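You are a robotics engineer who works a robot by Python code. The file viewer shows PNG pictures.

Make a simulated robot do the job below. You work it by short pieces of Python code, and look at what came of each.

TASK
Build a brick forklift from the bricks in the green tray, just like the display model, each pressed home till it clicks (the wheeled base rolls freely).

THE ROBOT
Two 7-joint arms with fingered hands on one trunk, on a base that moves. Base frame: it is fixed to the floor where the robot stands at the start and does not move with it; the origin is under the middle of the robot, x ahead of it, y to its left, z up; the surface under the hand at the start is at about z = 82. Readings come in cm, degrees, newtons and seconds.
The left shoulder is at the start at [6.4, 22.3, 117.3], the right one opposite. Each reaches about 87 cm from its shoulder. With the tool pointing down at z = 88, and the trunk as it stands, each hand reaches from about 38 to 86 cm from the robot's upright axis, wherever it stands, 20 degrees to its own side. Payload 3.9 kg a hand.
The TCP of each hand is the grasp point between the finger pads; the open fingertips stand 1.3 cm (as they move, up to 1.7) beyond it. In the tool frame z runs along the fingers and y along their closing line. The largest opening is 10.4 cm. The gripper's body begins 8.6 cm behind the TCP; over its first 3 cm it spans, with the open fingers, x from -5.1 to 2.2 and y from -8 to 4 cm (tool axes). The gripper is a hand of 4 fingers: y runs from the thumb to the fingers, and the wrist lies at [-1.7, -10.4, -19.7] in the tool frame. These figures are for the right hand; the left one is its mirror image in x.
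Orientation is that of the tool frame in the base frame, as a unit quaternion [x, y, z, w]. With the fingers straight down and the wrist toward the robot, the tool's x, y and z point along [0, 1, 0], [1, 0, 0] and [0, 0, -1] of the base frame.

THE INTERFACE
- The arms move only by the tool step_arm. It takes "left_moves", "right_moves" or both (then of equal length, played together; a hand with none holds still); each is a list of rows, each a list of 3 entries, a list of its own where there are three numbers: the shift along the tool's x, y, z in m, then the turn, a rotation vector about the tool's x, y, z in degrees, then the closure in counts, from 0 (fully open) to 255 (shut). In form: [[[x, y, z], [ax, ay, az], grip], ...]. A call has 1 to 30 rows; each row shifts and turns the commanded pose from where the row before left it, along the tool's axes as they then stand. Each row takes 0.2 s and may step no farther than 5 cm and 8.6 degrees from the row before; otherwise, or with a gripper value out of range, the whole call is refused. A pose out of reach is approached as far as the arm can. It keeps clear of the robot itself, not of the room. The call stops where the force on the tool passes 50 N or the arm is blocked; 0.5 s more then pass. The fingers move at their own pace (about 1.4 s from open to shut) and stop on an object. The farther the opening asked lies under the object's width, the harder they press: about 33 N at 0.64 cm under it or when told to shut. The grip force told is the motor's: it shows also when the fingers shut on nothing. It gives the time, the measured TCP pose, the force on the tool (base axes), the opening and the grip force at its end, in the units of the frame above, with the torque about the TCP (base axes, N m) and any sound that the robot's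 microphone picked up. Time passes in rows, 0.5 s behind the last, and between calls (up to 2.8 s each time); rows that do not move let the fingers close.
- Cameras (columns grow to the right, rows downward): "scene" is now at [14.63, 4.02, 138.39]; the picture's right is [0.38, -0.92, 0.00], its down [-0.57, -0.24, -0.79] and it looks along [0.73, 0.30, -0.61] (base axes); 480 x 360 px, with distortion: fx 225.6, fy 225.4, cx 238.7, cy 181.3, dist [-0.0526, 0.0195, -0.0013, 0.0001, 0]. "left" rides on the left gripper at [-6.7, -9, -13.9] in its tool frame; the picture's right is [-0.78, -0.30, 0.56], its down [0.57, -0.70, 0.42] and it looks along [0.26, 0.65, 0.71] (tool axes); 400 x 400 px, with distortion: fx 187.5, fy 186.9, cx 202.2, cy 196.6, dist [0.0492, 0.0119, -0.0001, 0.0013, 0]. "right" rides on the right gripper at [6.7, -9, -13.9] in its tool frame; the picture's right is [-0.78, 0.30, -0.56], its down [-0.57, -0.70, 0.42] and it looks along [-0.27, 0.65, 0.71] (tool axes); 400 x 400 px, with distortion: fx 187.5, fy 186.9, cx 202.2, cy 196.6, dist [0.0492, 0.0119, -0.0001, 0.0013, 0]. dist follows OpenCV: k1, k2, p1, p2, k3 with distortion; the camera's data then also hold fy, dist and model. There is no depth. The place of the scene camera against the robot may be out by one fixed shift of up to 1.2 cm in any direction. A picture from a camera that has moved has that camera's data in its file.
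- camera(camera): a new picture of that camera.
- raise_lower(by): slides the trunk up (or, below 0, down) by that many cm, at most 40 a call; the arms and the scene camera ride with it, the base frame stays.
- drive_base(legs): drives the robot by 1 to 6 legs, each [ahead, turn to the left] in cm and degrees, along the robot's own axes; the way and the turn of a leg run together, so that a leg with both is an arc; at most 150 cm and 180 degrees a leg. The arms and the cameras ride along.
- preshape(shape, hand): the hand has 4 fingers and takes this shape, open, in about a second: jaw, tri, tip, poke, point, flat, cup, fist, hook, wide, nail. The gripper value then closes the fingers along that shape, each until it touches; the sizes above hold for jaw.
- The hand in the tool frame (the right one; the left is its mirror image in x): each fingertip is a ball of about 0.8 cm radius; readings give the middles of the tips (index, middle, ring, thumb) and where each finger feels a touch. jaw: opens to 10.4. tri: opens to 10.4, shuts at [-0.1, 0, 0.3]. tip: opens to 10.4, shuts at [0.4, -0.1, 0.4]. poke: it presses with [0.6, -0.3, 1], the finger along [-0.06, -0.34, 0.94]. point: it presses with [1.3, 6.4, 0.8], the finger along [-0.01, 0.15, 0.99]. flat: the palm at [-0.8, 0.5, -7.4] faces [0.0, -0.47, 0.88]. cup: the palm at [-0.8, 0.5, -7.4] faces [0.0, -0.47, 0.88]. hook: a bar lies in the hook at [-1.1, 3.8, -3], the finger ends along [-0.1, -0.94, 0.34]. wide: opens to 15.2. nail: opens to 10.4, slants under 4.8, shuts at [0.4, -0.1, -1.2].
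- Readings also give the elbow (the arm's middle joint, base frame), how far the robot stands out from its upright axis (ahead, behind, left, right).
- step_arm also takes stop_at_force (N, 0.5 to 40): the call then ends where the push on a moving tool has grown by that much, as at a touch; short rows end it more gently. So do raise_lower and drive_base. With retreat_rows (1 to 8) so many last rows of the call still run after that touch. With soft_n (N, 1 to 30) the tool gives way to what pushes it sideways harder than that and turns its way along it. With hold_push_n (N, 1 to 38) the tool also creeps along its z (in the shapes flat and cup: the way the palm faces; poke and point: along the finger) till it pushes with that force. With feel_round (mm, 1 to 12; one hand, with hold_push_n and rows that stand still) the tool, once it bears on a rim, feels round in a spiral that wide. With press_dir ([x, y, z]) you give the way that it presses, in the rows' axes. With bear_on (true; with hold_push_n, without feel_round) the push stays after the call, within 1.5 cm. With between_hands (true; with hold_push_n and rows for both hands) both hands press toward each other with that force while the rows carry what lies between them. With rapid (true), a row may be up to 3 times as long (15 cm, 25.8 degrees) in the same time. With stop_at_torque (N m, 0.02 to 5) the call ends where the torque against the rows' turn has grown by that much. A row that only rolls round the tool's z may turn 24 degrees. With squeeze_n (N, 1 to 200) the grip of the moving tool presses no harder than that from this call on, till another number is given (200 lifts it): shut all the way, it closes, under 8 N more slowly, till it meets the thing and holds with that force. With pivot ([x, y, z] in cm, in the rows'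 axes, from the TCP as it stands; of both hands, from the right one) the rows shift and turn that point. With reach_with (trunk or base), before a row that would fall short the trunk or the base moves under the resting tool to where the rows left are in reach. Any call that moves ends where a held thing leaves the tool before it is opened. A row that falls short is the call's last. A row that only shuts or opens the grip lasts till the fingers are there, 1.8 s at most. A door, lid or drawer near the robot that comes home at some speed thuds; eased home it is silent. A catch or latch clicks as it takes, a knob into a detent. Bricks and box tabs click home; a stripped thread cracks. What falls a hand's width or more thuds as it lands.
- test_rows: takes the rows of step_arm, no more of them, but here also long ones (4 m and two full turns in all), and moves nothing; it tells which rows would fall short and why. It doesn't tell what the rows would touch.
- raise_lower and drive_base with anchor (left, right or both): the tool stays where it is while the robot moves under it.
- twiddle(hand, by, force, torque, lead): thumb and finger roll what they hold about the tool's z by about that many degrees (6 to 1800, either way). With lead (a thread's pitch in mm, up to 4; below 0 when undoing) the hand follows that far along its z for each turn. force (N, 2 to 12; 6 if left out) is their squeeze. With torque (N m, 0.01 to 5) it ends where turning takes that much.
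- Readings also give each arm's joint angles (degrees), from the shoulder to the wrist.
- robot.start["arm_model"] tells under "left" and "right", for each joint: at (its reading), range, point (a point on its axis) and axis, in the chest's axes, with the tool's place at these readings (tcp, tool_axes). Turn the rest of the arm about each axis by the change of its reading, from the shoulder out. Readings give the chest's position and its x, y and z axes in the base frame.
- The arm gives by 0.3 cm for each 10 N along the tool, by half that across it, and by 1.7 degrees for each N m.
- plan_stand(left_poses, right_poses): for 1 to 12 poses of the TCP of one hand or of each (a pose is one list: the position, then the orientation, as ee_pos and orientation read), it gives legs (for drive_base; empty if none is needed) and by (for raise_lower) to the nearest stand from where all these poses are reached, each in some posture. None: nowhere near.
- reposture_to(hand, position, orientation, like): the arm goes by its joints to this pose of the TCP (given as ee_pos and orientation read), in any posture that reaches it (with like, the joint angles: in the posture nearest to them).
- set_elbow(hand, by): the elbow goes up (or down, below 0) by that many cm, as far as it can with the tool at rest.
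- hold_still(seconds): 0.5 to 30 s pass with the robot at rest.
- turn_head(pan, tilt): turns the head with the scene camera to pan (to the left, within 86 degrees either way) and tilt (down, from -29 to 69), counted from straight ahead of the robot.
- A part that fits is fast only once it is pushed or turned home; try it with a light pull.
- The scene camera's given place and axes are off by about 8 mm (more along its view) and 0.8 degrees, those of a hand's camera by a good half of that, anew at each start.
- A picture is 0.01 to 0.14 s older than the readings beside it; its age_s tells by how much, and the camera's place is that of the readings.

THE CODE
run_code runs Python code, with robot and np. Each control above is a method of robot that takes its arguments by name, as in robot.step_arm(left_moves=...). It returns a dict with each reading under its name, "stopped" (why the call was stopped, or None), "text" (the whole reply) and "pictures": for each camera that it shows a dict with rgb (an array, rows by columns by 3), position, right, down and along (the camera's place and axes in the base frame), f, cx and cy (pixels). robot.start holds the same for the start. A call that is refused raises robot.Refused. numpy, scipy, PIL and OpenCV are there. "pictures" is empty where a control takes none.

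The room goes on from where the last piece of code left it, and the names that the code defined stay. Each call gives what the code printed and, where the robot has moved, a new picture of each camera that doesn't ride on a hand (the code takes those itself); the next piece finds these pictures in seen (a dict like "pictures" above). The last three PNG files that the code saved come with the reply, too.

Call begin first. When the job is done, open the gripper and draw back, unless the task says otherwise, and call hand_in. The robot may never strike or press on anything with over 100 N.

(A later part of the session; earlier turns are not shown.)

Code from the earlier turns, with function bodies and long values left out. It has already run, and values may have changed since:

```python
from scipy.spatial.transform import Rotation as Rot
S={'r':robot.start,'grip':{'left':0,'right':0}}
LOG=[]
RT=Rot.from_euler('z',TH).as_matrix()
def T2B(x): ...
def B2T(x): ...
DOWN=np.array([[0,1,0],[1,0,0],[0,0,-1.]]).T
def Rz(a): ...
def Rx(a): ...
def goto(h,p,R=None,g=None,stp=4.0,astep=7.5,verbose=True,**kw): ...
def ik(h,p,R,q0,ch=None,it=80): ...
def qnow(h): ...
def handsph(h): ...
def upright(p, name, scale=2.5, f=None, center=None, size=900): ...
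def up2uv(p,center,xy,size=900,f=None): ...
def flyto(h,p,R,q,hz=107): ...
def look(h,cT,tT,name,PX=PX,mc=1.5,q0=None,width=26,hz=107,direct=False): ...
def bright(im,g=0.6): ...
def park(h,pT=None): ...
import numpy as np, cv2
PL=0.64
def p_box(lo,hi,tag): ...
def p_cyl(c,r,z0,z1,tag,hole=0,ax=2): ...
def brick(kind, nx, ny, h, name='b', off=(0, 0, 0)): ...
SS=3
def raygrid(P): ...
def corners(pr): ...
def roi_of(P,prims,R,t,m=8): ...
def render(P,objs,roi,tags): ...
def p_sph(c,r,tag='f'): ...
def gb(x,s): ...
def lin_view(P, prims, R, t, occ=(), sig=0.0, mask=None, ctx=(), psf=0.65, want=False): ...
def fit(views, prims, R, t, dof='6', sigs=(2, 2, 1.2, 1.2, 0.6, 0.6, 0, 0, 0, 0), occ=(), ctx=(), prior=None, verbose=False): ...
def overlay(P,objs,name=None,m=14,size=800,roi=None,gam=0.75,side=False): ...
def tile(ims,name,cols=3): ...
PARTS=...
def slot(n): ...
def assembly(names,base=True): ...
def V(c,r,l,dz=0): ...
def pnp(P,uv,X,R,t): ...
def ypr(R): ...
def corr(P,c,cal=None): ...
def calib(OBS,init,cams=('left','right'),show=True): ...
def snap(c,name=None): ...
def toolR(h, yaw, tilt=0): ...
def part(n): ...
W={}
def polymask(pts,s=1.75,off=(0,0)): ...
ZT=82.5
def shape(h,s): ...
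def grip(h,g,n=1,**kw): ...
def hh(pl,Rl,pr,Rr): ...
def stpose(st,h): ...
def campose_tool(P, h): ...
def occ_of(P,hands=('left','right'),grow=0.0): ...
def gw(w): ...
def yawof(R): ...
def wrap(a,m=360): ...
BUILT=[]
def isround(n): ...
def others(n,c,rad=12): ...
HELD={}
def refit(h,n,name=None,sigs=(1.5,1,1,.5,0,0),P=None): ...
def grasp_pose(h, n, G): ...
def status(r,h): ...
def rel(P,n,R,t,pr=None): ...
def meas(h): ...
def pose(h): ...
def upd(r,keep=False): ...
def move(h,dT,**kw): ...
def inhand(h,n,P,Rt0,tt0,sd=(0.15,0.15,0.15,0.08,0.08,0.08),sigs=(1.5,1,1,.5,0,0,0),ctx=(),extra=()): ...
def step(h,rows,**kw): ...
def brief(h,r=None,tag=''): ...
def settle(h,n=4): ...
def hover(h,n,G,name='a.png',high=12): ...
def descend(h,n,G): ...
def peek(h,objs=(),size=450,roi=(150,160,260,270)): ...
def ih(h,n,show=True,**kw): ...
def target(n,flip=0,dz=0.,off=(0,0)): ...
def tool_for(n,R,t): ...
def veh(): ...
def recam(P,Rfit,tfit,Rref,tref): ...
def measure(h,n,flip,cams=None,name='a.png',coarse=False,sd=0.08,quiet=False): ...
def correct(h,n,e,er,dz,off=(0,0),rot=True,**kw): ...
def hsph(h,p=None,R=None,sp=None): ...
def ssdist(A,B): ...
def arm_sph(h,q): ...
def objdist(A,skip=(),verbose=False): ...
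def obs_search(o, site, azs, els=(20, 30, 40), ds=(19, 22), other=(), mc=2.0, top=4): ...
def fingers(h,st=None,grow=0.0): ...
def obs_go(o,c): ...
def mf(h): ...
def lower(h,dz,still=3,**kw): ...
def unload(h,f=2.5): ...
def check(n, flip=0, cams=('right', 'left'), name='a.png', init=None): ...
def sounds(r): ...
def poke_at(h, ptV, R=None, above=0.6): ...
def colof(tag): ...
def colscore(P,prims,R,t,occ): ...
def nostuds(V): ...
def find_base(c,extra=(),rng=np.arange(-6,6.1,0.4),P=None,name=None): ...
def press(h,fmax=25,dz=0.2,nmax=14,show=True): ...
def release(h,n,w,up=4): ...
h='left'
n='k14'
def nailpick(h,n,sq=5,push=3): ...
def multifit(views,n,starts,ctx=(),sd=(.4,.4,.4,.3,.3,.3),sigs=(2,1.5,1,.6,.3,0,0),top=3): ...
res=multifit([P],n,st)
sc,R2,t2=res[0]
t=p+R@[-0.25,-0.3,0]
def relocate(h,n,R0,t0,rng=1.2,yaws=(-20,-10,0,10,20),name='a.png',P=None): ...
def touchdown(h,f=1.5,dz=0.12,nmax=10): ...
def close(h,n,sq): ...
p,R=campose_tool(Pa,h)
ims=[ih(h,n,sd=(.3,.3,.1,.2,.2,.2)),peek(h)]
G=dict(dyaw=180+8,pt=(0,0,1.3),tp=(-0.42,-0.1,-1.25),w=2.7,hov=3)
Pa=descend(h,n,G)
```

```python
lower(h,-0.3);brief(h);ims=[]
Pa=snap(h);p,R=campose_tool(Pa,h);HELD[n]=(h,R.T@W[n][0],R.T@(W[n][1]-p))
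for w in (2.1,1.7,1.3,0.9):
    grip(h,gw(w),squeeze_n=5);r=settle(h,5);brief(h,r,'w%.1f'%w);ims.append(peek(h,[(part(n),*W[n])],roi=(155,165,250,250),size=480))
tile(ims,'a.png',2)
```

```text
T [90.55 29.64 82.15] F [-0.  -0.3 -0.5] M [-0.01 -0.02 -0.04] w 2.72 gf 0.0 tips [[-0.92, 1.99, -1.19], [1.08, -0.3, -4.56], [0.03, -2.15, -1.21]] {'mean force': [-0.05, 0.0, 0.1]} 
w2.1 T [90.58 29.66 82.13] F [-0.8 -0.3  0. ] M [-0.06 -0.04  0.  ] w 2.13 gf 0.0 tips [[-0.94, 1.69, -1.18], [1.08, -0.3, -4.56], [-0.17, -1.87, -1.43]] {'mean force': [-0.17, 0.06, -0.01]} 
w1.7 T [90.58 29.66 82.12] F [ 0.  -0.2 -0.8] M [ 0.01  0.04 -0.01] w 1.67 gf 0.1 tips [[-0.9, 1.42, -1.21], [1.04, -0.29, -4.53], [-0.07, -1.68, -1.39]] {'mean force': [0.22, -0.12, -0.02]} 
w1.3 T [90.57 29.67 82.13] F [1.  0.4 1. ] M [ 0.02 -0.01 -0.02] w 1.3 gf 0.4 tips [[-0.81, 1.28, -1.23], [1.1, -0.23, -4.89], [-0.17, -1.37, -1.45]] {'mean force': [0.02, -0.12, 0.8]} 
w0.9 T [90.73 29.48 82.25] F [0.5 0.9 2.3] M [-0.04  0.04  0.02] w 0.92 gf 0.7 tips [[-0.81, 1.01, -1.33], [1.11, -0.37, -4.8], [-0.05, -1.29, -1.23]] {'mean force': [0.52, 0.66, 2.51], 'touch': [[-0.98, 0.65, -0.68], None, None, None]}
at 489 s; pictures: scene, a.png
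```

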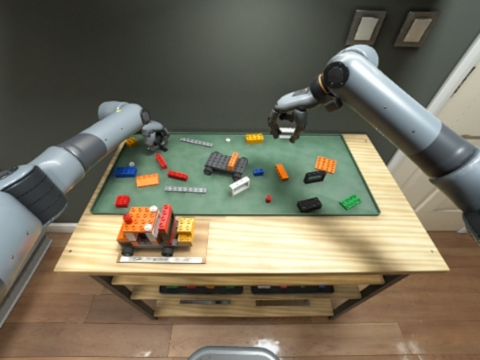

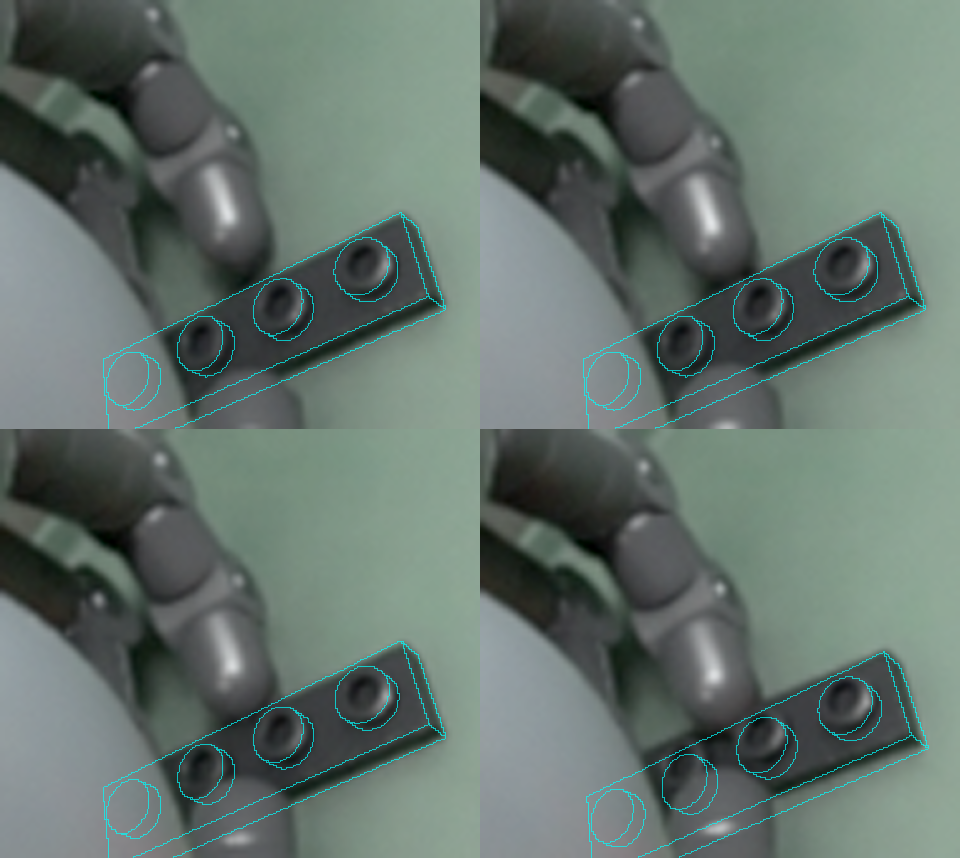

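```python
close(h,n,4);ims=[peek(h,[(part(n),*W[n])],roi=(155,165,250,250),size=480)]
r=step(h,[[[0,0,-0.008],[0,0,0],255]]*2+[[[0,0,0],[0,0,0],255]]*3);brief(h,r,'lift')
def ihm(h,n,rolls=(-25,-10,0,10,25),yaws=(-8,0,8),size=480):
    P=snap(h);P['occ']=occ_of(P);p,R=campose_tool(P,h);_,Rt0,tt0=HELD[n]
    st=[(R@Rx(a)@Rz(b)@Rt0,p+R@tt0) for a in rolls for b in yaws]
    res=multifit([P],n,st,sd=(.25,.25,.2,.2,.15,.2));Rn=(Rz(G['dyaw'])@DOWN@G.get('tilt',np.eye(3))).T
    for sc,R2,t2 in res[:3]: print('  ih %.2f'%sc,R.T@(t2-p),np.degrees(Rot.from_matrix(R.T@R2@Rn.T).as_rotvec()).round(1),'z %.2f'%t2[2])
    sc,R2,t2=res[0];HELD[n]=(h,R.T@R2,R.T@(t2-p));return overlay(P,[(part(n),R2,t2)],m=15,size=size,gam=0.5,side=True)
ims.append(ihm(h,n));tile(ims,'a.png',1)
```

```text
shut T [90.59 29.64 82.17] F [0.3 1.  2.2] M [-0.05  0.03  0.  ] w 0.37 gf 3.2 tips [[-0.78, 0.72, -1.25], [1.13, -0.29, -5.21], [0.01, -0.89, -1.38]] {'mean force': [-0.28, 1.13, 2.81], 'touch': [[-0.94, 0.64, -1.02], None, None, [-0.43, -0.4, -0.63]]} 
lift T [90.61 29.59 83.82] F [ 0.1 -0.8  0. ] M [-0.01 -0.03 -0.01] w 0.34 gf 3.0 tips [[-0.78, 0.72, -1.25], [1.13, -0.29, -5.21], [0.01, -0.89, -1.38]] {'mean force': [-0.17, -0.17, -0.14], 'touch': [[-0.68, 0.54, -0.81], None, None, None]} 
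  ih 0.72 [-0.52  0.29 -0.07] [3.3 4.3 5.5] z 83.87
  ih 0.72 [-0.52  0.3  -0.06] [3.6 4.4 5.5] z 83.86
  ih 0.72 [-0.52  0.29 -0.06] [3.8 4.2 5.6] z 83.86
at 492 s; pictures: scene, a.png
```

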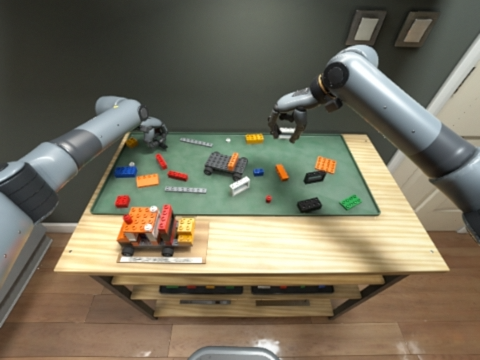

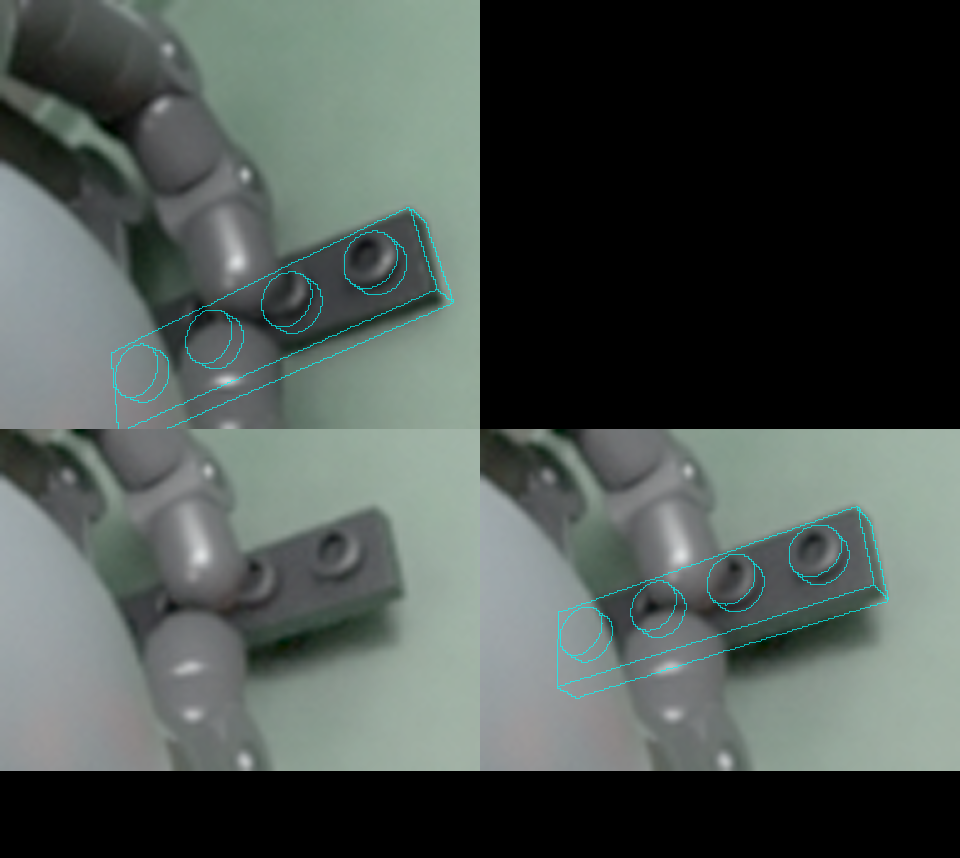

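```python
def carry(h,n,flip,dz=4,zc=None,off=(0,0),stp=2.5,astep=6):
    p,R=tool_for(n,*target(n,flip,dz,off));p0,R0=pose(h);z=max(p[2]+1,p0[2],zc or 91)
    q,e_,m=ik(h,p,R,qnow(h));print('carry to',B2T(p),'yaw %.0f'%yawof(R@DOWN.T),q.round(),round(e_,2),round(m))
    assert e_<0.3
    o='left' if h=='right' else 'right';d=min(ssdist(np.r_[hsph(h,pp,R),arm_sph(h,q)],np.r_[hsph(o),arm_sph(o,qnow(o))]) for pp in (p,np.r_[p[:2],z]));print('  to other arm %.1f'%d);assert d>1.0
    if z>p0[2]+0.3: goto(h,[p0[0],p0[1],z],stp=1.5,verbose=False)
    goto(h,[p[0],p[1],z],R,stp=stp,astep=astep,verbose=False);goto(h,p,R,stp=1.5,verbose=False,stop_at_force=4);settle(h,2);brief(h)
def observe(o,h,n,flip,azs,els=(20,30,40),pick=0,**kw):
    if S['r'][o+'_shape']!='fist': shape(o,'fist')
    site=target(n)[1]+[0,0,PARTS[n][3]*PL/2]
    oth=[]
    for dz in (0,5):
        p,R=tool_for(n,*target(n,flip,dz));oth.append(np.r_[hsph(h,p,R),arm_sph(h,ik(h,p,R,qnow(h))[0])])
    O=obs_search(o,site,azs,els,other=oth,**kw)
    assert O
    obs_go(o,O[pick]);return O
carry(h,n,0,3)
find_base(h,rng=np.arange(-1,1.1,.4))
O=observe('right',h,n,0,(-120,-135,-150))
e,er=measure(h,n,0,['left','right'],sd=0.2)
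```

```text
carry to [80.23  2.19 90.47] yaw -91 [ 70.  20. -41.  46.  93. -81. -61.] 0.0 34
  to other arm 7.0
 T [80.18  2.17 90.53] F [-1.   0.8 -0.5] M [-0.01  0.   -0.01] w 0.19 gf 3.8 tips [[-0.78, 0.72, -1.25], [1.12, -0.35, -5.35], [-0.02, -0.78, -1.4]] {'mean force': [0.04, -0.05, 0.08], 'touch': [[-0.67, 0.5, -0.82], None, None, [-0.48, -0.3, -0.53]]} 
base [80.41  4.25 85.68] yaw 74.7 coarse -0.2 rolled [ 0.03 -0.08] [0.53] col 1770
[86.8 -9.4 87.7] (-120, 20, 19, 0.5, -0.45) hand 4.9 obj 4.1 [ 40.  38. -41.  84.  55. -28. -14.] 60
[86.7 -9.4 88.5] (-120, 30, 19, 0.5, -0.45) hand 4.4 obj 5.4 [ 46.  38. -45.  83.  52. -39.  -9.] 61
[ 83.4 -10.9  87. ] (-135, 20, 19, 0.5, -0.45) hand 5.5 obj 3.4 [ 30.  36. -39.  94.  18. -35.  22.] 50
[ 83.4 -10.9  88.2] (-135, 30, 19, 0.5, -0.45) hand 5.1 obj 4.8 [ 39.  40. -45.  94.  27. -46.  23.] 50
obs [86.88 -9.33 87.69] elbow [ 40.82 -35.29 100.19]
  err [-0.22  0.27  3.02] rot [ 4.1  4.6 -1.5] | base moved [-0.01 -0.03] inhand [-0.66  0.38 -0.06] chg [-0.13  0.09  0.01] sc [np.float32(0.55), np.float32(0.63)] [0.58 0.6 ]
at 508 s; pictures: scene, a.png
```

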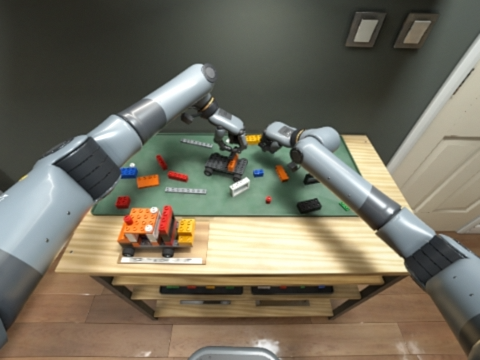

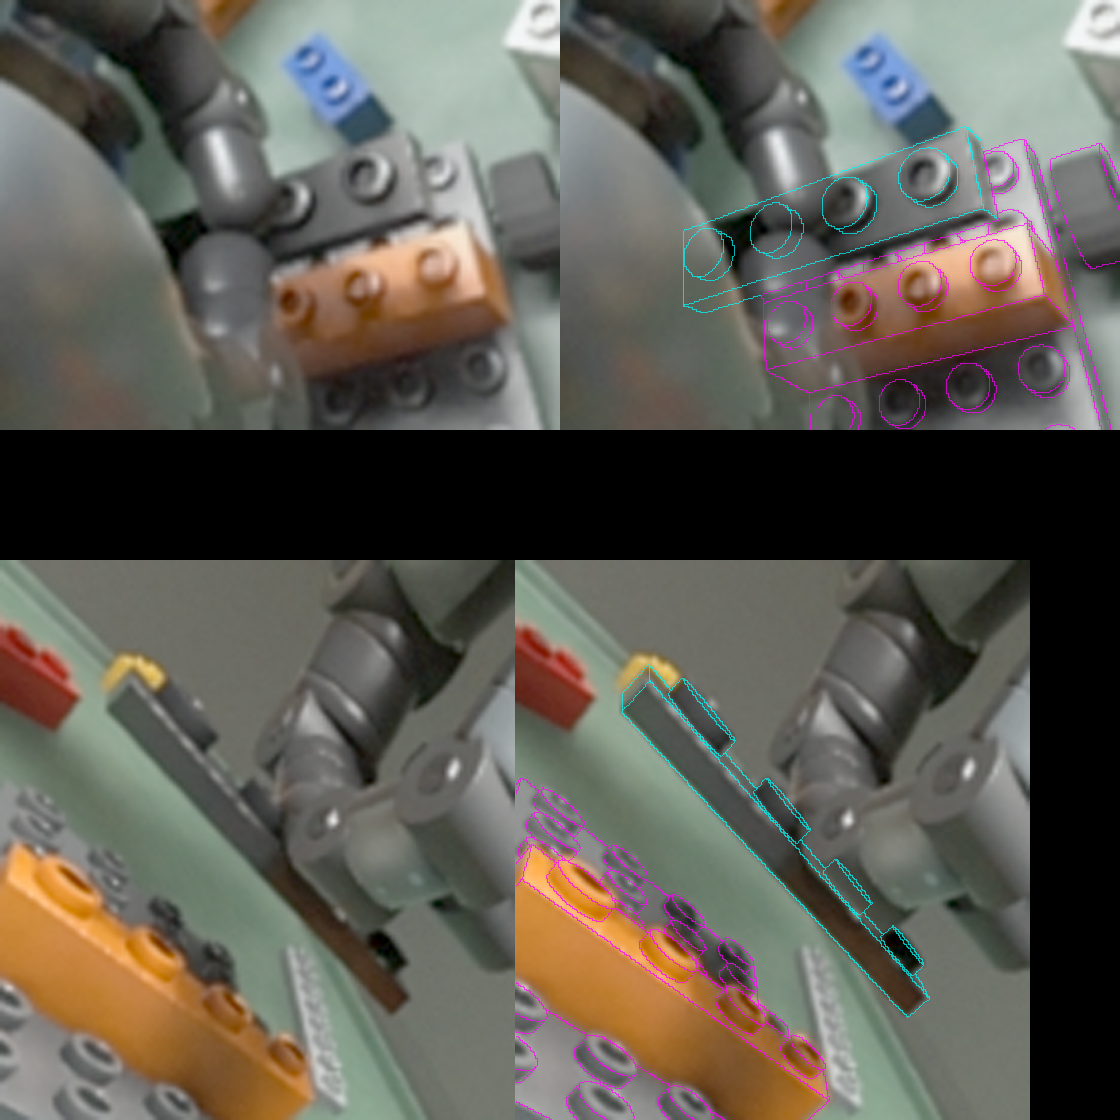

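```python
def servo(h,n,flip,dz,cams,off=(0,0),tol=0.045,rtol=1.0,nmax=4,sd=0.12,e0=None,name='a.png'):
    e,er=e0 or measure(h,n,flip,cams,name=None,sd=sd)
    for i in range(nmax):
        correct(h,n,e,er,dz,off,stop_at_force=4);settle(h,2);F=mf(h)
        e,er=measure(h,n,flip,cams,name=name,sd=sd)
        if F[2]>1.5: print('  contact',F);break
        if np.abs(e[:2]-off).max()<tol and abs(e[2]-dz)<0.15 and np.abs(er).max()<rtol: break
    return e,er
cams=['left','right']
e,er=servo(h,n,0,1.0,cams,e0=(e,er),tol=0.1,rtol=2,sd=0.2)
e,er=servo(h,n,0,0.5,cams,e0=(e,er),sd=0.15);brief(h)
```

```text
err [ 0.08 -0.01  1.03] rot [ 0.1 -2.1  0.3] | base moved [ 0.02 -0.01] inhand [-0.64  0.32 -0.02] chg [ 0.02 -0.06  0.04] sc [np.float32(0.54), np.float32(0.61)] [0.58 0.55]
  err [-0.04  0.07  0.99] rot [0.6 1.3 0.7] | base moved [-0.1 -0. ] inhand [-0.65  0.37  0.06] chg [-0.01  0.05  0.08] sc [np.float32(0.53), np.float32(0.62)] [0.54 0.56]
  err [ 0.06 -0.01  0.46] rot [-0.1 -3.1 -0.5] | base moved [ 0.1  -0.04] inhand [-0.64  0.33  0.05] chg [ 0.01 -0.04 -0.01] sc [np.float32(0.53), np.float32(0.62)] [0.57 0.54]
  err [-0.06 -0.02  0.46] rot [-0.2  0.2 -0. ] | base moved [0.   0.07] inhand [-0.63  0.33  0.05] chg [ 0.01  0.   -0.  ] sc [np.float32(0.51), np.float32(0.63)] [0.55 0.55]
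  err [ 0.07 -0.02  0.53] rot [-0.3 -0.2  0.3] | base moved [-0.05 -0.03] inhand [-0.62  0.32  0.07] chg [ 0.01 -0.01  0.02] sc [np.float32(0.52), np.float32(0.62)] [0.57 0.55]
  err [-0.04  0.05  0.46] rot [ 0.2 -0.2  0.1] | base moved [0.03 0.05] inhand [-0.62  0.33  0.05] chg [-0.    0.01 -0.02] sc [np.float32(0.52), np.float32(0.63)] [0.55 0.56]
 T [80.49  2.16 87.99] F [-0.4 -0.1 -0.2] M [ 0.02  0.02 -0.02] w 0.19 gf 4.1 tips [[-0.78, 0.72, -1.25], [1.12, -0.35, -5.35], [-0.02, -0.78, -1.4]] {'mean force': [-0.11, -0.48, -0.4], 'touch': [[-0.62, 0.43, -0.82], None, None, [-0.47, -0.22, -0.52]]}
at 515 s; pictures: scene, a.png
```

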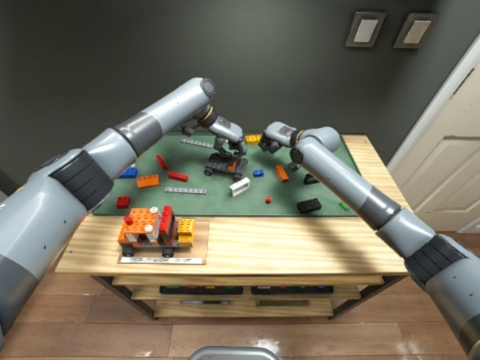

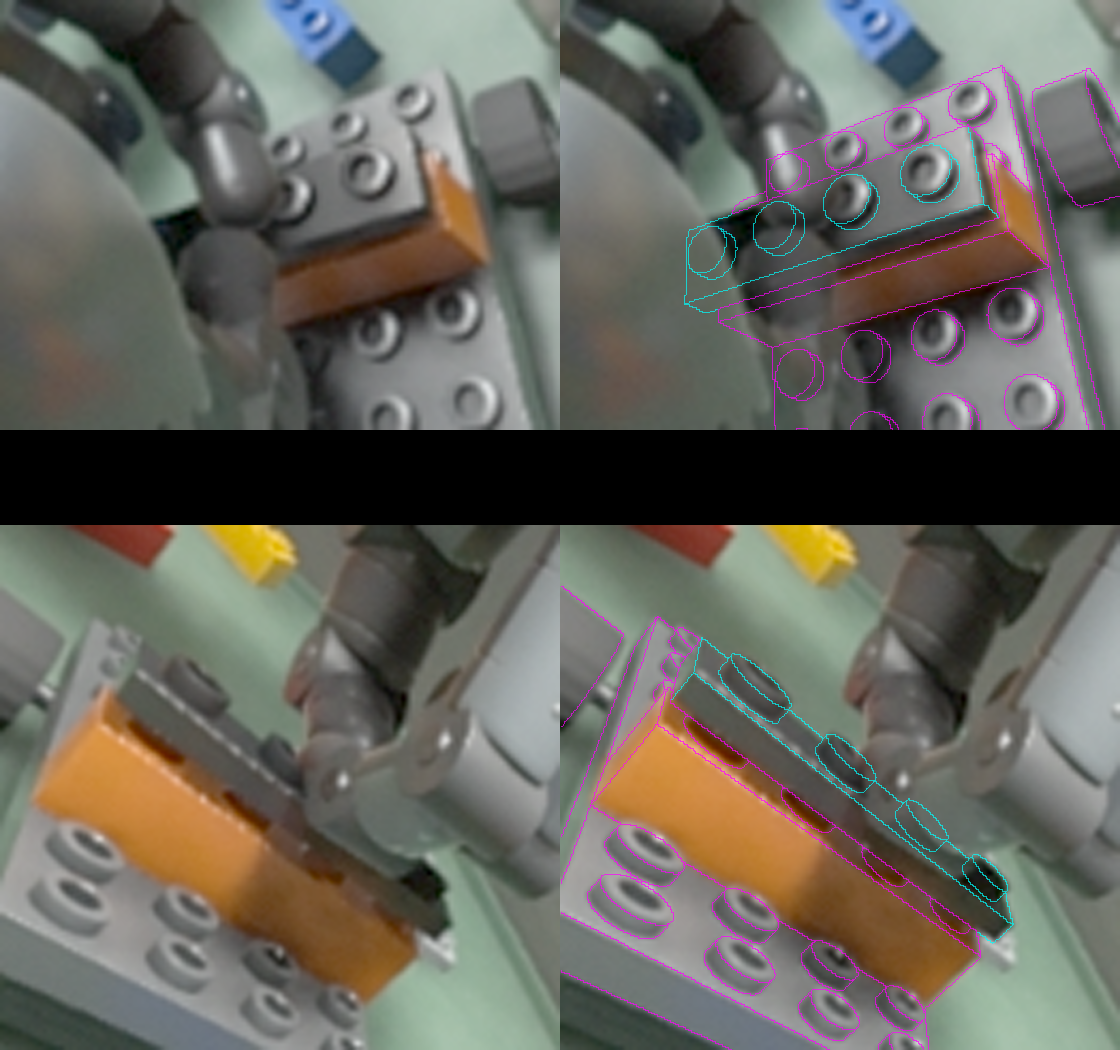

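```python
def seat(h,n,flip,cams,e,er,fmax=14,dz=0.18,nmax=12,off=(0,0)):
    e2=e.copy();e2[:2]=np.array(off)+(e[:2]-off)*0.5
    correct(h,n,e2,er*0.5,0.33,off);settle(h,3);fm=0
    for i in range(nmax):
        F=mf(h);e,er=measure(h,n,flip,cams,sd=0.12,quiet=True)
        print('  F',F.round(1),'err',e,er.round(1),'ih',HELD[n][2],'touch z',[t and t[2] for t in S['r'].get(h+'_touch',[])])
        if F[2]>fmax: print('  force limit');return False
        if F[2]>3 and (np.abs(e[:2]).max()>0.16 or np.abs(er).max()>5): print('  misaligned');return False
        if fm>4 and F[2]<1: print('  force dropped');return False
        fm=max(fm,F[2])
        r=lower(h,dz if F[2]<5 else dz*1.4,still=3)
        if 'click' in str(r.get('heard','')):
            e,er=measure(h,n,flip,cams,sd=0.12);print('  CLICK F',mf(h).round(1));return True
        if r['stopped']: print(r['stopped']);return False
    return False
ok=seat(h,n,0,cams,e,er)
```

```text
F [-0.2  0.1  1.9] err [-0.04 -0.05  0.44] [ 0.4 -0.   0.1] ih [-0.63  0.31  0.01] touch z [-0.84, None, None, -0.52]
  F [-0.2  0.6  3.9] err [-0.05 -0.05  0.44] [ 0.4 -0.4 -0.2] ih [-0.64  0.31 -0.02] touch z [-0.93, None, None, -0.41]
  F [ 0.4 -0.   6.8] err [-0.06 -0.02  0.44] [ 0.1 -1.  -0.2] ih [-0.62  0.32 -0.03] touch z [-0.96, None, None, -0.63]
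  F [-0.4  0.   9.8] err [-0.06 -0.03  0.43] [ 0.2 -1.7 -0.4] ih [-0.63  0.3  -0.07] touch z [-0.89, None, None, -0.55]
  F [ 0.2  0.  13.1] err [-0.05 -0.03  0.42] [ 0.4 -1.5 -0.3] ih [-0.64  0.29 -0.1 ] touch z [-0.96, None, None, -0.54]
  F [-0.1 -0.1 16.1] err [-0.06 -0.03  0.42] [ 0.2 -2.5 -0.3] ih [-0.61  0.31 -0.09] touch z [-1.09, None, None, -0.67]
  force limit
at 521 s; pictures: scene, a.png
```

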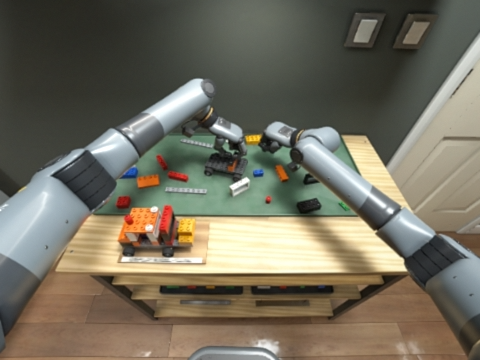

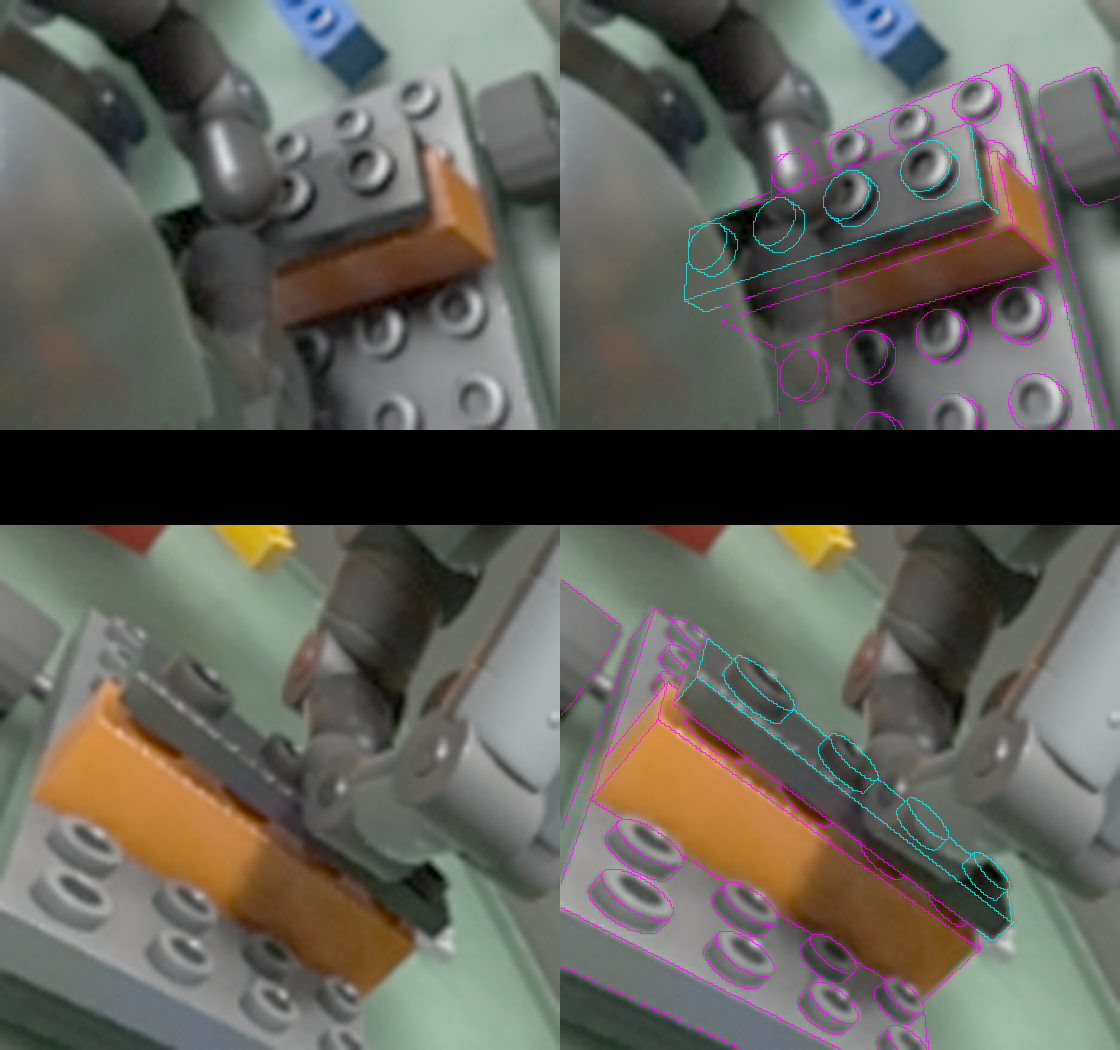

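```python
unload(h,1.0)
e,er=measure(h,n,0,cams,sd=0.15)
def avgsnap(c,k=4):
    Ps=[snap(c) for i in range(k)];P=dict(Ps[0]);P['rgb']=np.mean([p['rgb'].astype(np.float32) for p in Ps],0).astype(np.uint8);return P
ims=[]
for v in S['views']:
    P=avgsnap(v['cam']);v=dict(v,rgb=P['rgb']);c=target(n)[1]+[0,0,0.3]
    ims.append(bright(upright(v,None,center=c,size=750,f=750*np.linalg.norm(c-v['position'])/8),0.5))
tile(ims,'b.png',2)
```

```text
T [80.51  2.26 88.02] F [-0.   1.1  1.4] M [0.   0.03 0.  ] w 0.21 gf 4.3 tips [[-0.84, 0.69, -1.29], [1.12, -0.35, -5.35], [0.08, -0.79, -1.37]] {'mean force': [0.11, 0.16, 0.71], 'touch': [[-0.72, 0.46, -1.01], None, None, [-0.44, -0.4, -0.49]]} 
  err [-0.05  0.04  0.44] rot [ 0.2 -1.6 -0.8] | base moved [ 0.08 -0.07] inhand [-0.63  0.31  0.  ] chg [-0.02 -0.    0.09] sc [np.float32(0.51), np.float32(0.63)] [0.57 0.52]
at 524 s; pictures: scene, a.png, b.png
```

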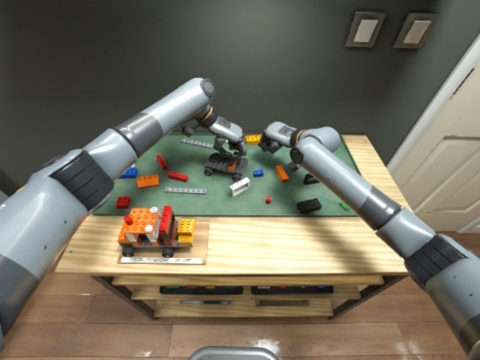

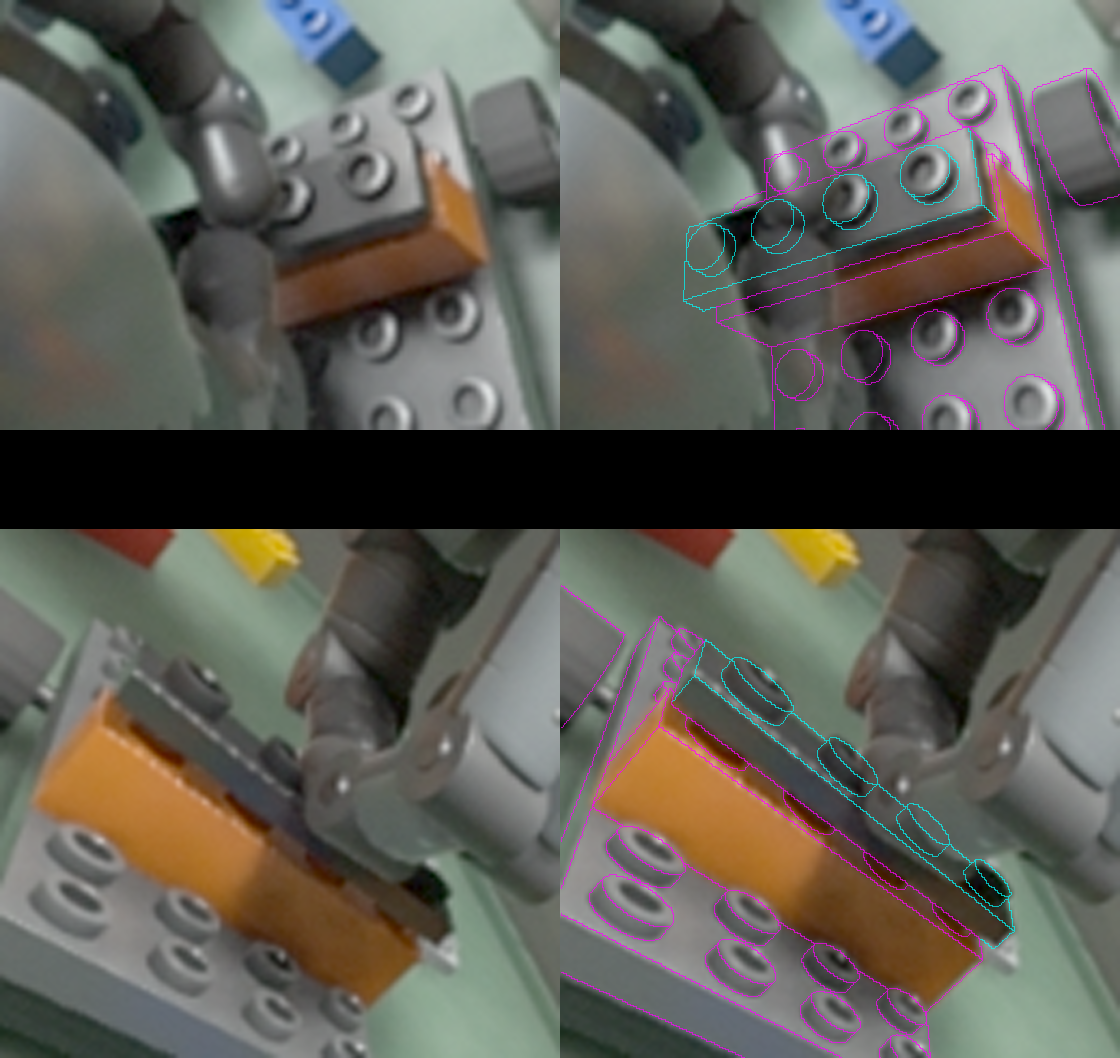

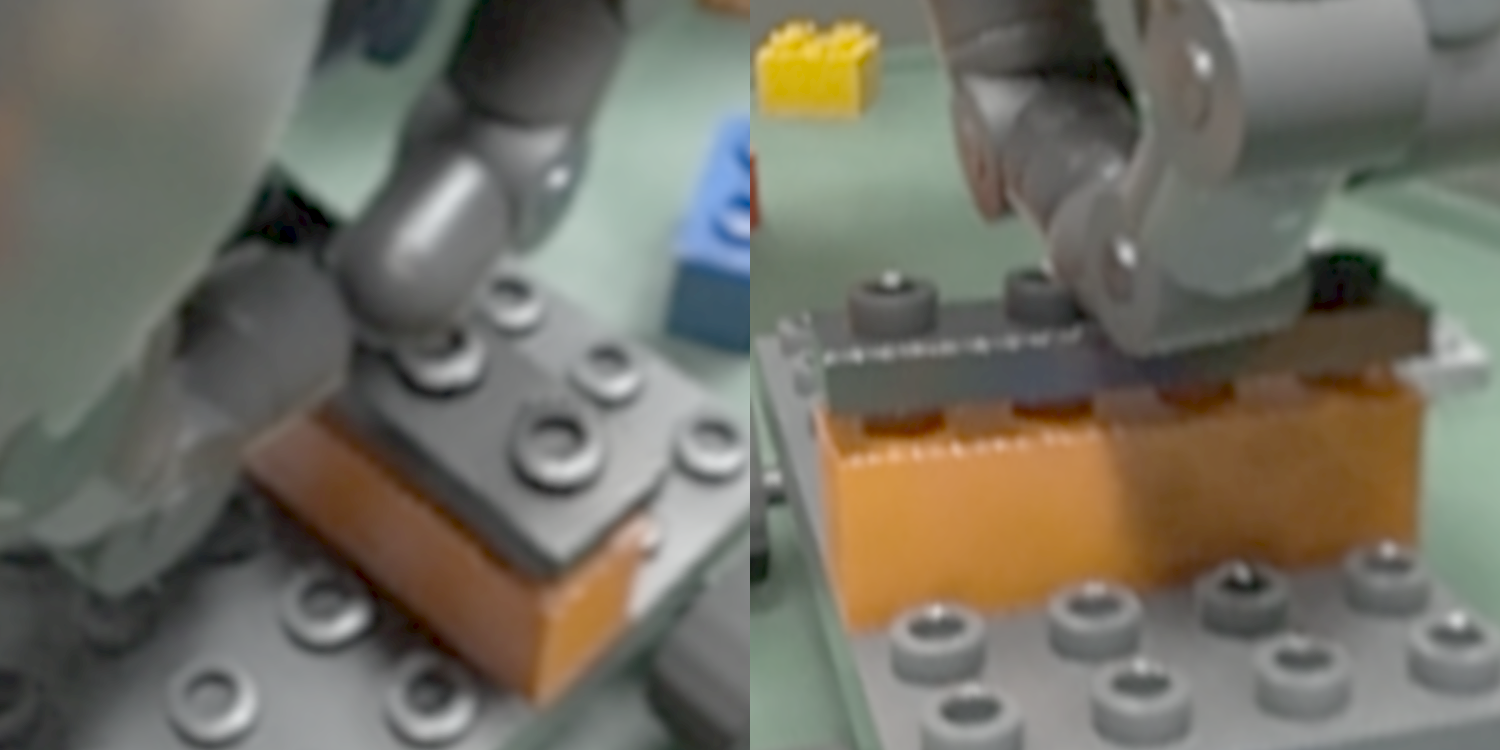

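```python
def servo(h,n,flip,dz,cams,off=(0,0),tol=0.03,rtol=0.8,nmax=6,sd=0.12,e0=None,name='a.png'):
    e,er=e0 or measure(h,n,flip,cams,name=None,sd=sd)
    for i in range(nmax):
        tg=np.array([off[0],off[1],dz]);d=e-tg;gain=np.where(np.abs(d)<0.15,0.6,0.95);gr=np.where(np.abs(er)<1.5,0.6,0.9)
        correct(h,n,tg+d*gain,er*gr,dz,off,stop_at_force=4);settle(h,2);F=mf(h)
        e,er=measure(h,n,flip,cams,name=name,sd=sd)
        if F[2]>1.5: print('  contact',F);break
        if np.abs(e[:2]-off).max()<=tol and abs(e[2]-dz)<0.12 and np.abs(er).max()<rtol: break
    return e,er
lower(h,-0.2)
e,er=servo(h,n,0,0.58,cams)
def seat(h,n,flip,cams,e,er,fmax=14,dz=0.18,nmax=14,off=(0,0)):
    lower(h,max(0.05,e[2]-0.4));fm=0
    for i in range(nmax):
        F=mf(h);e,er=measure(h,n,flip,cams,sd=0.12,quiet=True)
        print('  F',F.round(1),'err',e,er.round(1),'ih',HELD[n][2],'touch z',[t and t[2] for t in S['r'].get(h+'_touch',[])])
        if F[2]>fmax: print('  force limit');return False
        if F[2]>3 and (np.abs(e[:2]).max()>0.16 or np.abs(er).max()>5): print('  misaligned');return False
        if fm>4 and F[2]<1: print('  force dropped');return False
        fm=max(fm,F[2])
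        r=lower(h,dz if F[2]<5 else dz*1.4,still=3)
        if 'click' in str(r.get('heard','')):
            e,er=measure(h,n,flip,cams,sd=0.12);print('  CLICK F',mf(h).round(1));return True
        if r['stopped']: print(r['stopped']);return False
    return False
ok=seat(h,n,0,cams,e,er,fmax=11)
```

```text
err [-0.   -0.05  0.6 ] rot [ 0.3 -1.8 -0.7] | base moved [-0.12  0.  ] inhand [-0.61  0.3   0.04] chg [ 0.02 -0.01  0.04] sc [np.float32(0.51), np.float32(0.62)] [0.55 0.55]
  err [0.02 0.05 0.6 ] rot [ 0.3 -0.1 -0.5] | base moved [0.05 0.01] inhand [-0.63  0.3   0.03] chg [-0.02  0.01 -0.  ] sc [np.float32(0.52), np.float32(0.63)] [0.55 0.56]
  err [-0.01  0.01  0.57] rot [-0.2  0.4 -0.1] | base moved [-0.04  0.08] inhand [-0.61  0.33  0.07] chg [0.02 0.02 0.03] sc [np.float32(0.47), np.float32(0.63)] [0.54 0.55]
  F [-0.3  0.1  1.3] err [ 0.02 -0.    0.41] [-0.4  0.7  0.1] ih [-0.64  0.29 -0.01] touch z [-0.82, None, None, -0.49]
  F [ 0.2 -0.3  2.5] err [0.02 0.01 0.34] [-0.1  1.2  1.1] ih [-0.62  0.33  0.05] touch z [-0.7, None, None, -0.46]
  F [0.2 0.1 5.4] err [0.06 0.05 0.36] [0.3 1.2 0.8] ih [-0.66  0.29 -0.04] touch z [-0.67, None, None, -0.44]
  F [-0.1 -0.1  7.9] err [0.05 0.02 0.3 ] [0.3 1.4 1.1] ih [-0.65  0.3  -0.05] touch z [-0.82, None, None, -0.57]
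  F [-0.  -0.1  8.1] err [0.01 0.02 0.05] [0.6 0.3 0.2] ih [-0.65  0.35 -0.01] touch z [-0.89, None, None, -0.54]
  F [-0.  -0.2 11.1] err [0.02 0.01 0.03] [ 0.6 -0.4  0.3] ih [-0.65  0.34 -0.04] touch z [-0.91, None, None, -0.63]
  force limit
at 532 s; pictures: scene, a.png
```

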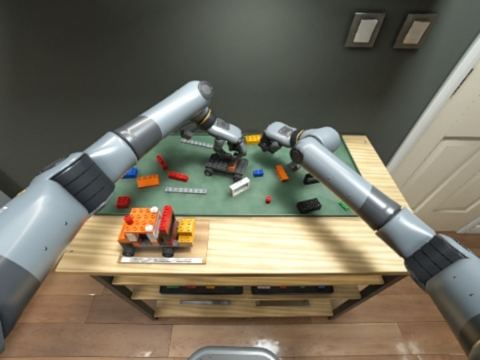

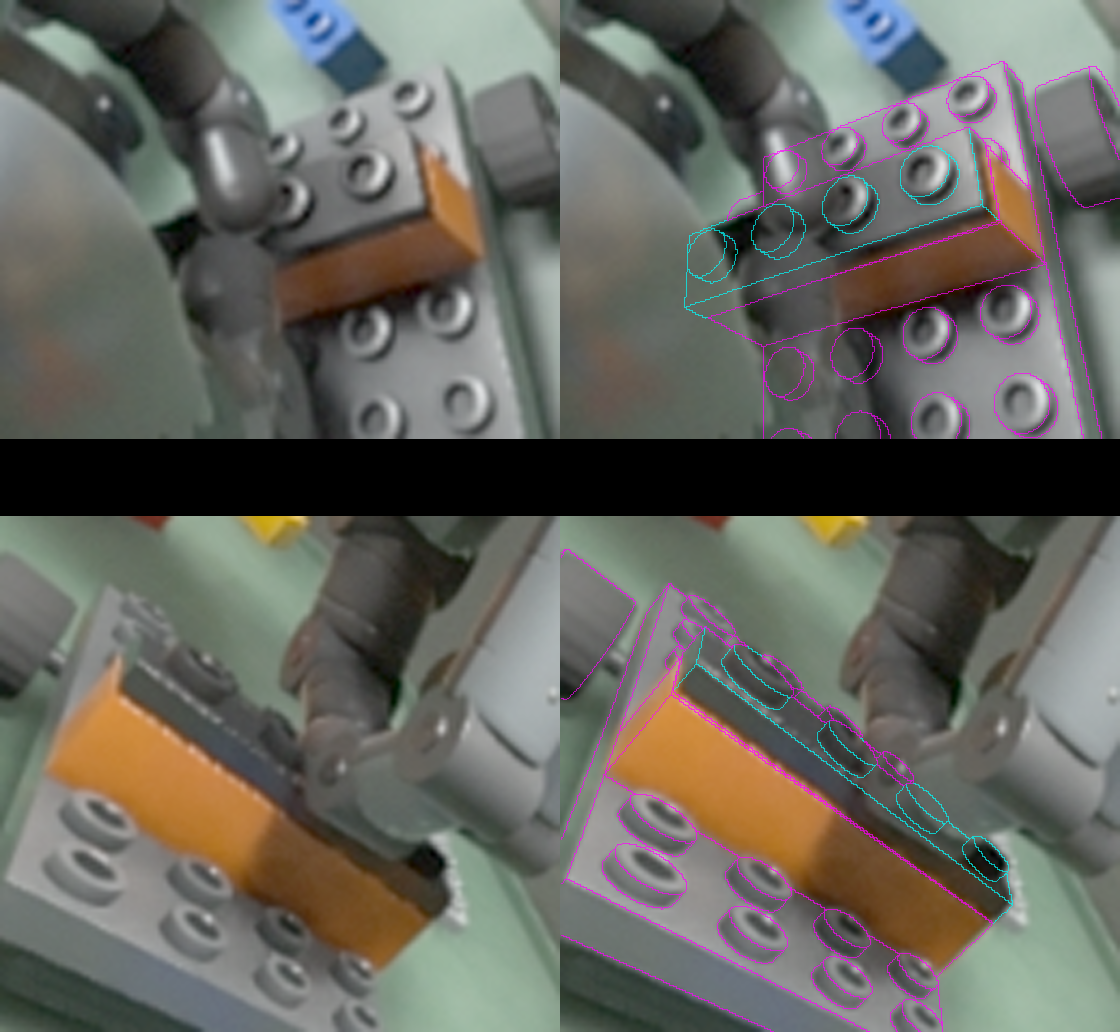

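```python
print([i-len(LOG) for i,t in enumerate(LOG) if 'click' in t])
heard=press(h,19,dz=0.2)
e,er=measure(h,n,0,cams)
```

```text
[-118]
  z 87.30 F [-0.3 -0.4 14.2] touch z [-0.99, None, None, -0.62] [] 
  EXTRA {'heard': 'click'}
  z 87.28 F [-0.  -0.1 15.9] touch z [-1.04, None, None, -0.55] ['heard: click'] 
  err [0.   0.02 0.03] rot [ 0.7 -0.   0.7] | base moved [-0.12  0.08] inhand [-0.64  0.35 -0.09] chg [ 0.    0.   -0.05] sc [np.float32(0.51), np.float32(0.64)] [0.6  0.56]
at 533 s; pictures: scene, a.png
```

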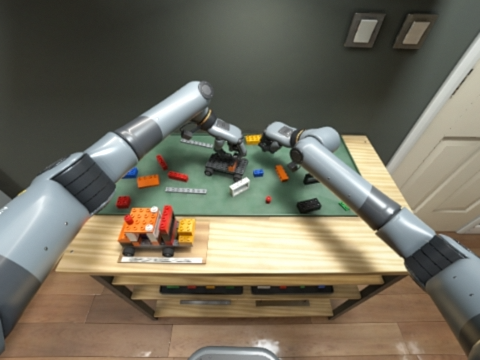

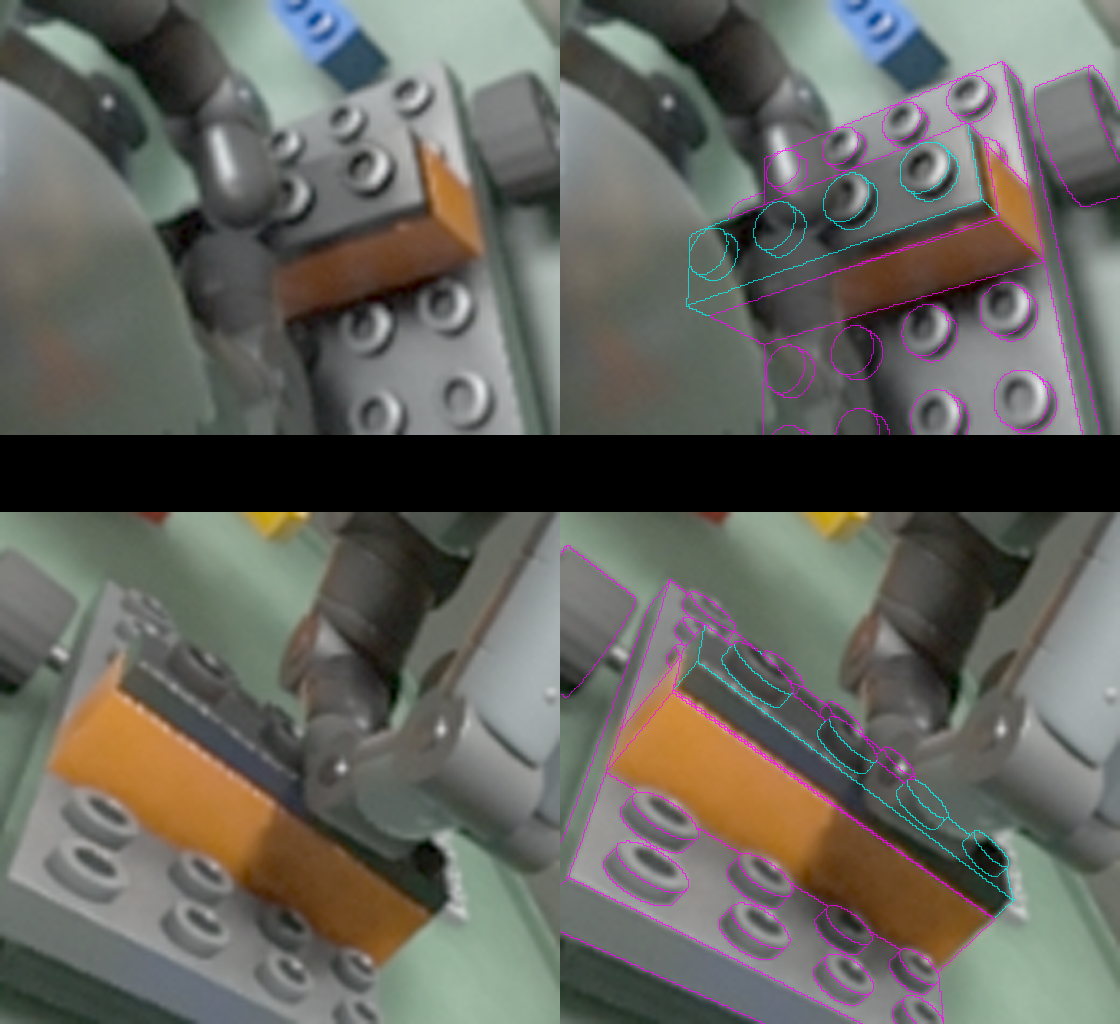

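```python
release(h,n,3.0);find_base(h,[n],rng=np.arange(-1.2,1.3,.4));e,er=check(n,cams=cams,name='c.png');BUILT.append(n)
def away(o,pT=None,yaw=None):
    s=1 if o=='left' else -1;p0,R0=pose(o)
    goto(o,[*(p0+T2B([0,2*s,0]))[:2],max(p0[2]+4,98)],verbose=False,stop_at_force=6)
    goto(o,T2B(pT or [76,28*s,101]),toolR(o,-45*s if yaw is None else yaw),verbose=False)
away('left');away('right',[70,-20,100],70)
h='right';n='k24';shape(h,'tri')
print(yawof(W[n][0]))
G=dict(dyaw=-90,pt=(0,0,1.3),tp=(0.2,-0.1,0.36),w=7.8,hov=3.5)
hover(h,n,G,'a.png');Pa=descend(h,n,G)
overlay(Pa,[(part(n),*W[n]),occ_of(Pa,(h,))[0]],'b.png',m=25,size=600,side=True,gam=0.6);
```

```text
T [80.49  2.14 87.49] F [ 0.  -0.4  1.3] M [0.03 0.01 0.01] w 0.28 gf 3.7 tips [[-0.83, 0.7, -1.32], [1.12, -0.35, -5.35], [0.0, -0.78, -1.44]] {'mean force': [-0.42, -0.16, 1.02], 'touch': [[-0.71, 0.48, -0.87], None, None, [-0.52, -0.33, -0.49]]} 
  EXTRA {'heard': 'pop'}
base [80.2   2.97 85.68] yaw 75.4 coarse -1.2 rolled [-1.06 -0.12] [0.42] col -587
  check k14 [-0.12  0.01  0.24] rot [0.1 5.6 0.3] | base moved [ 0.2  -0.19] sc [np.float32(0.47), np.float32(0.61)] [0.32 0.61]
-163.24795468564983
right at T [ 65.54 -20.62  87.59] err 0.09 0.1 F [-0.1, -0.5, -0.1] w 7.72
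refit k24 [ 65.3  -20.76  82.5 ] yaw -163.7 moved [-0.09  0.06  0.  ] -0.5 [0.48]
  EXTRA {'heard': 'thud'}
 T [ 65.52 -20.57  84.41] F [ 1.  -2.6 10.6] M [0.54 0.36 0.13] w 7.71 gf 0.1 tips [[1.07, 4.64, 0.41], [-1.05, 4.56, 0.33], [0.02, -4.67, 0.25]] {'mean force': [0.59, -1.24, 7.06]} 
in tool [ 0.01 -0.21  0.7 ] want (0.2, -0.1, 0.36) dyaw 0.0 [0.35]
at 565 s; pictures: scene, c.png, a.png, b.png
```

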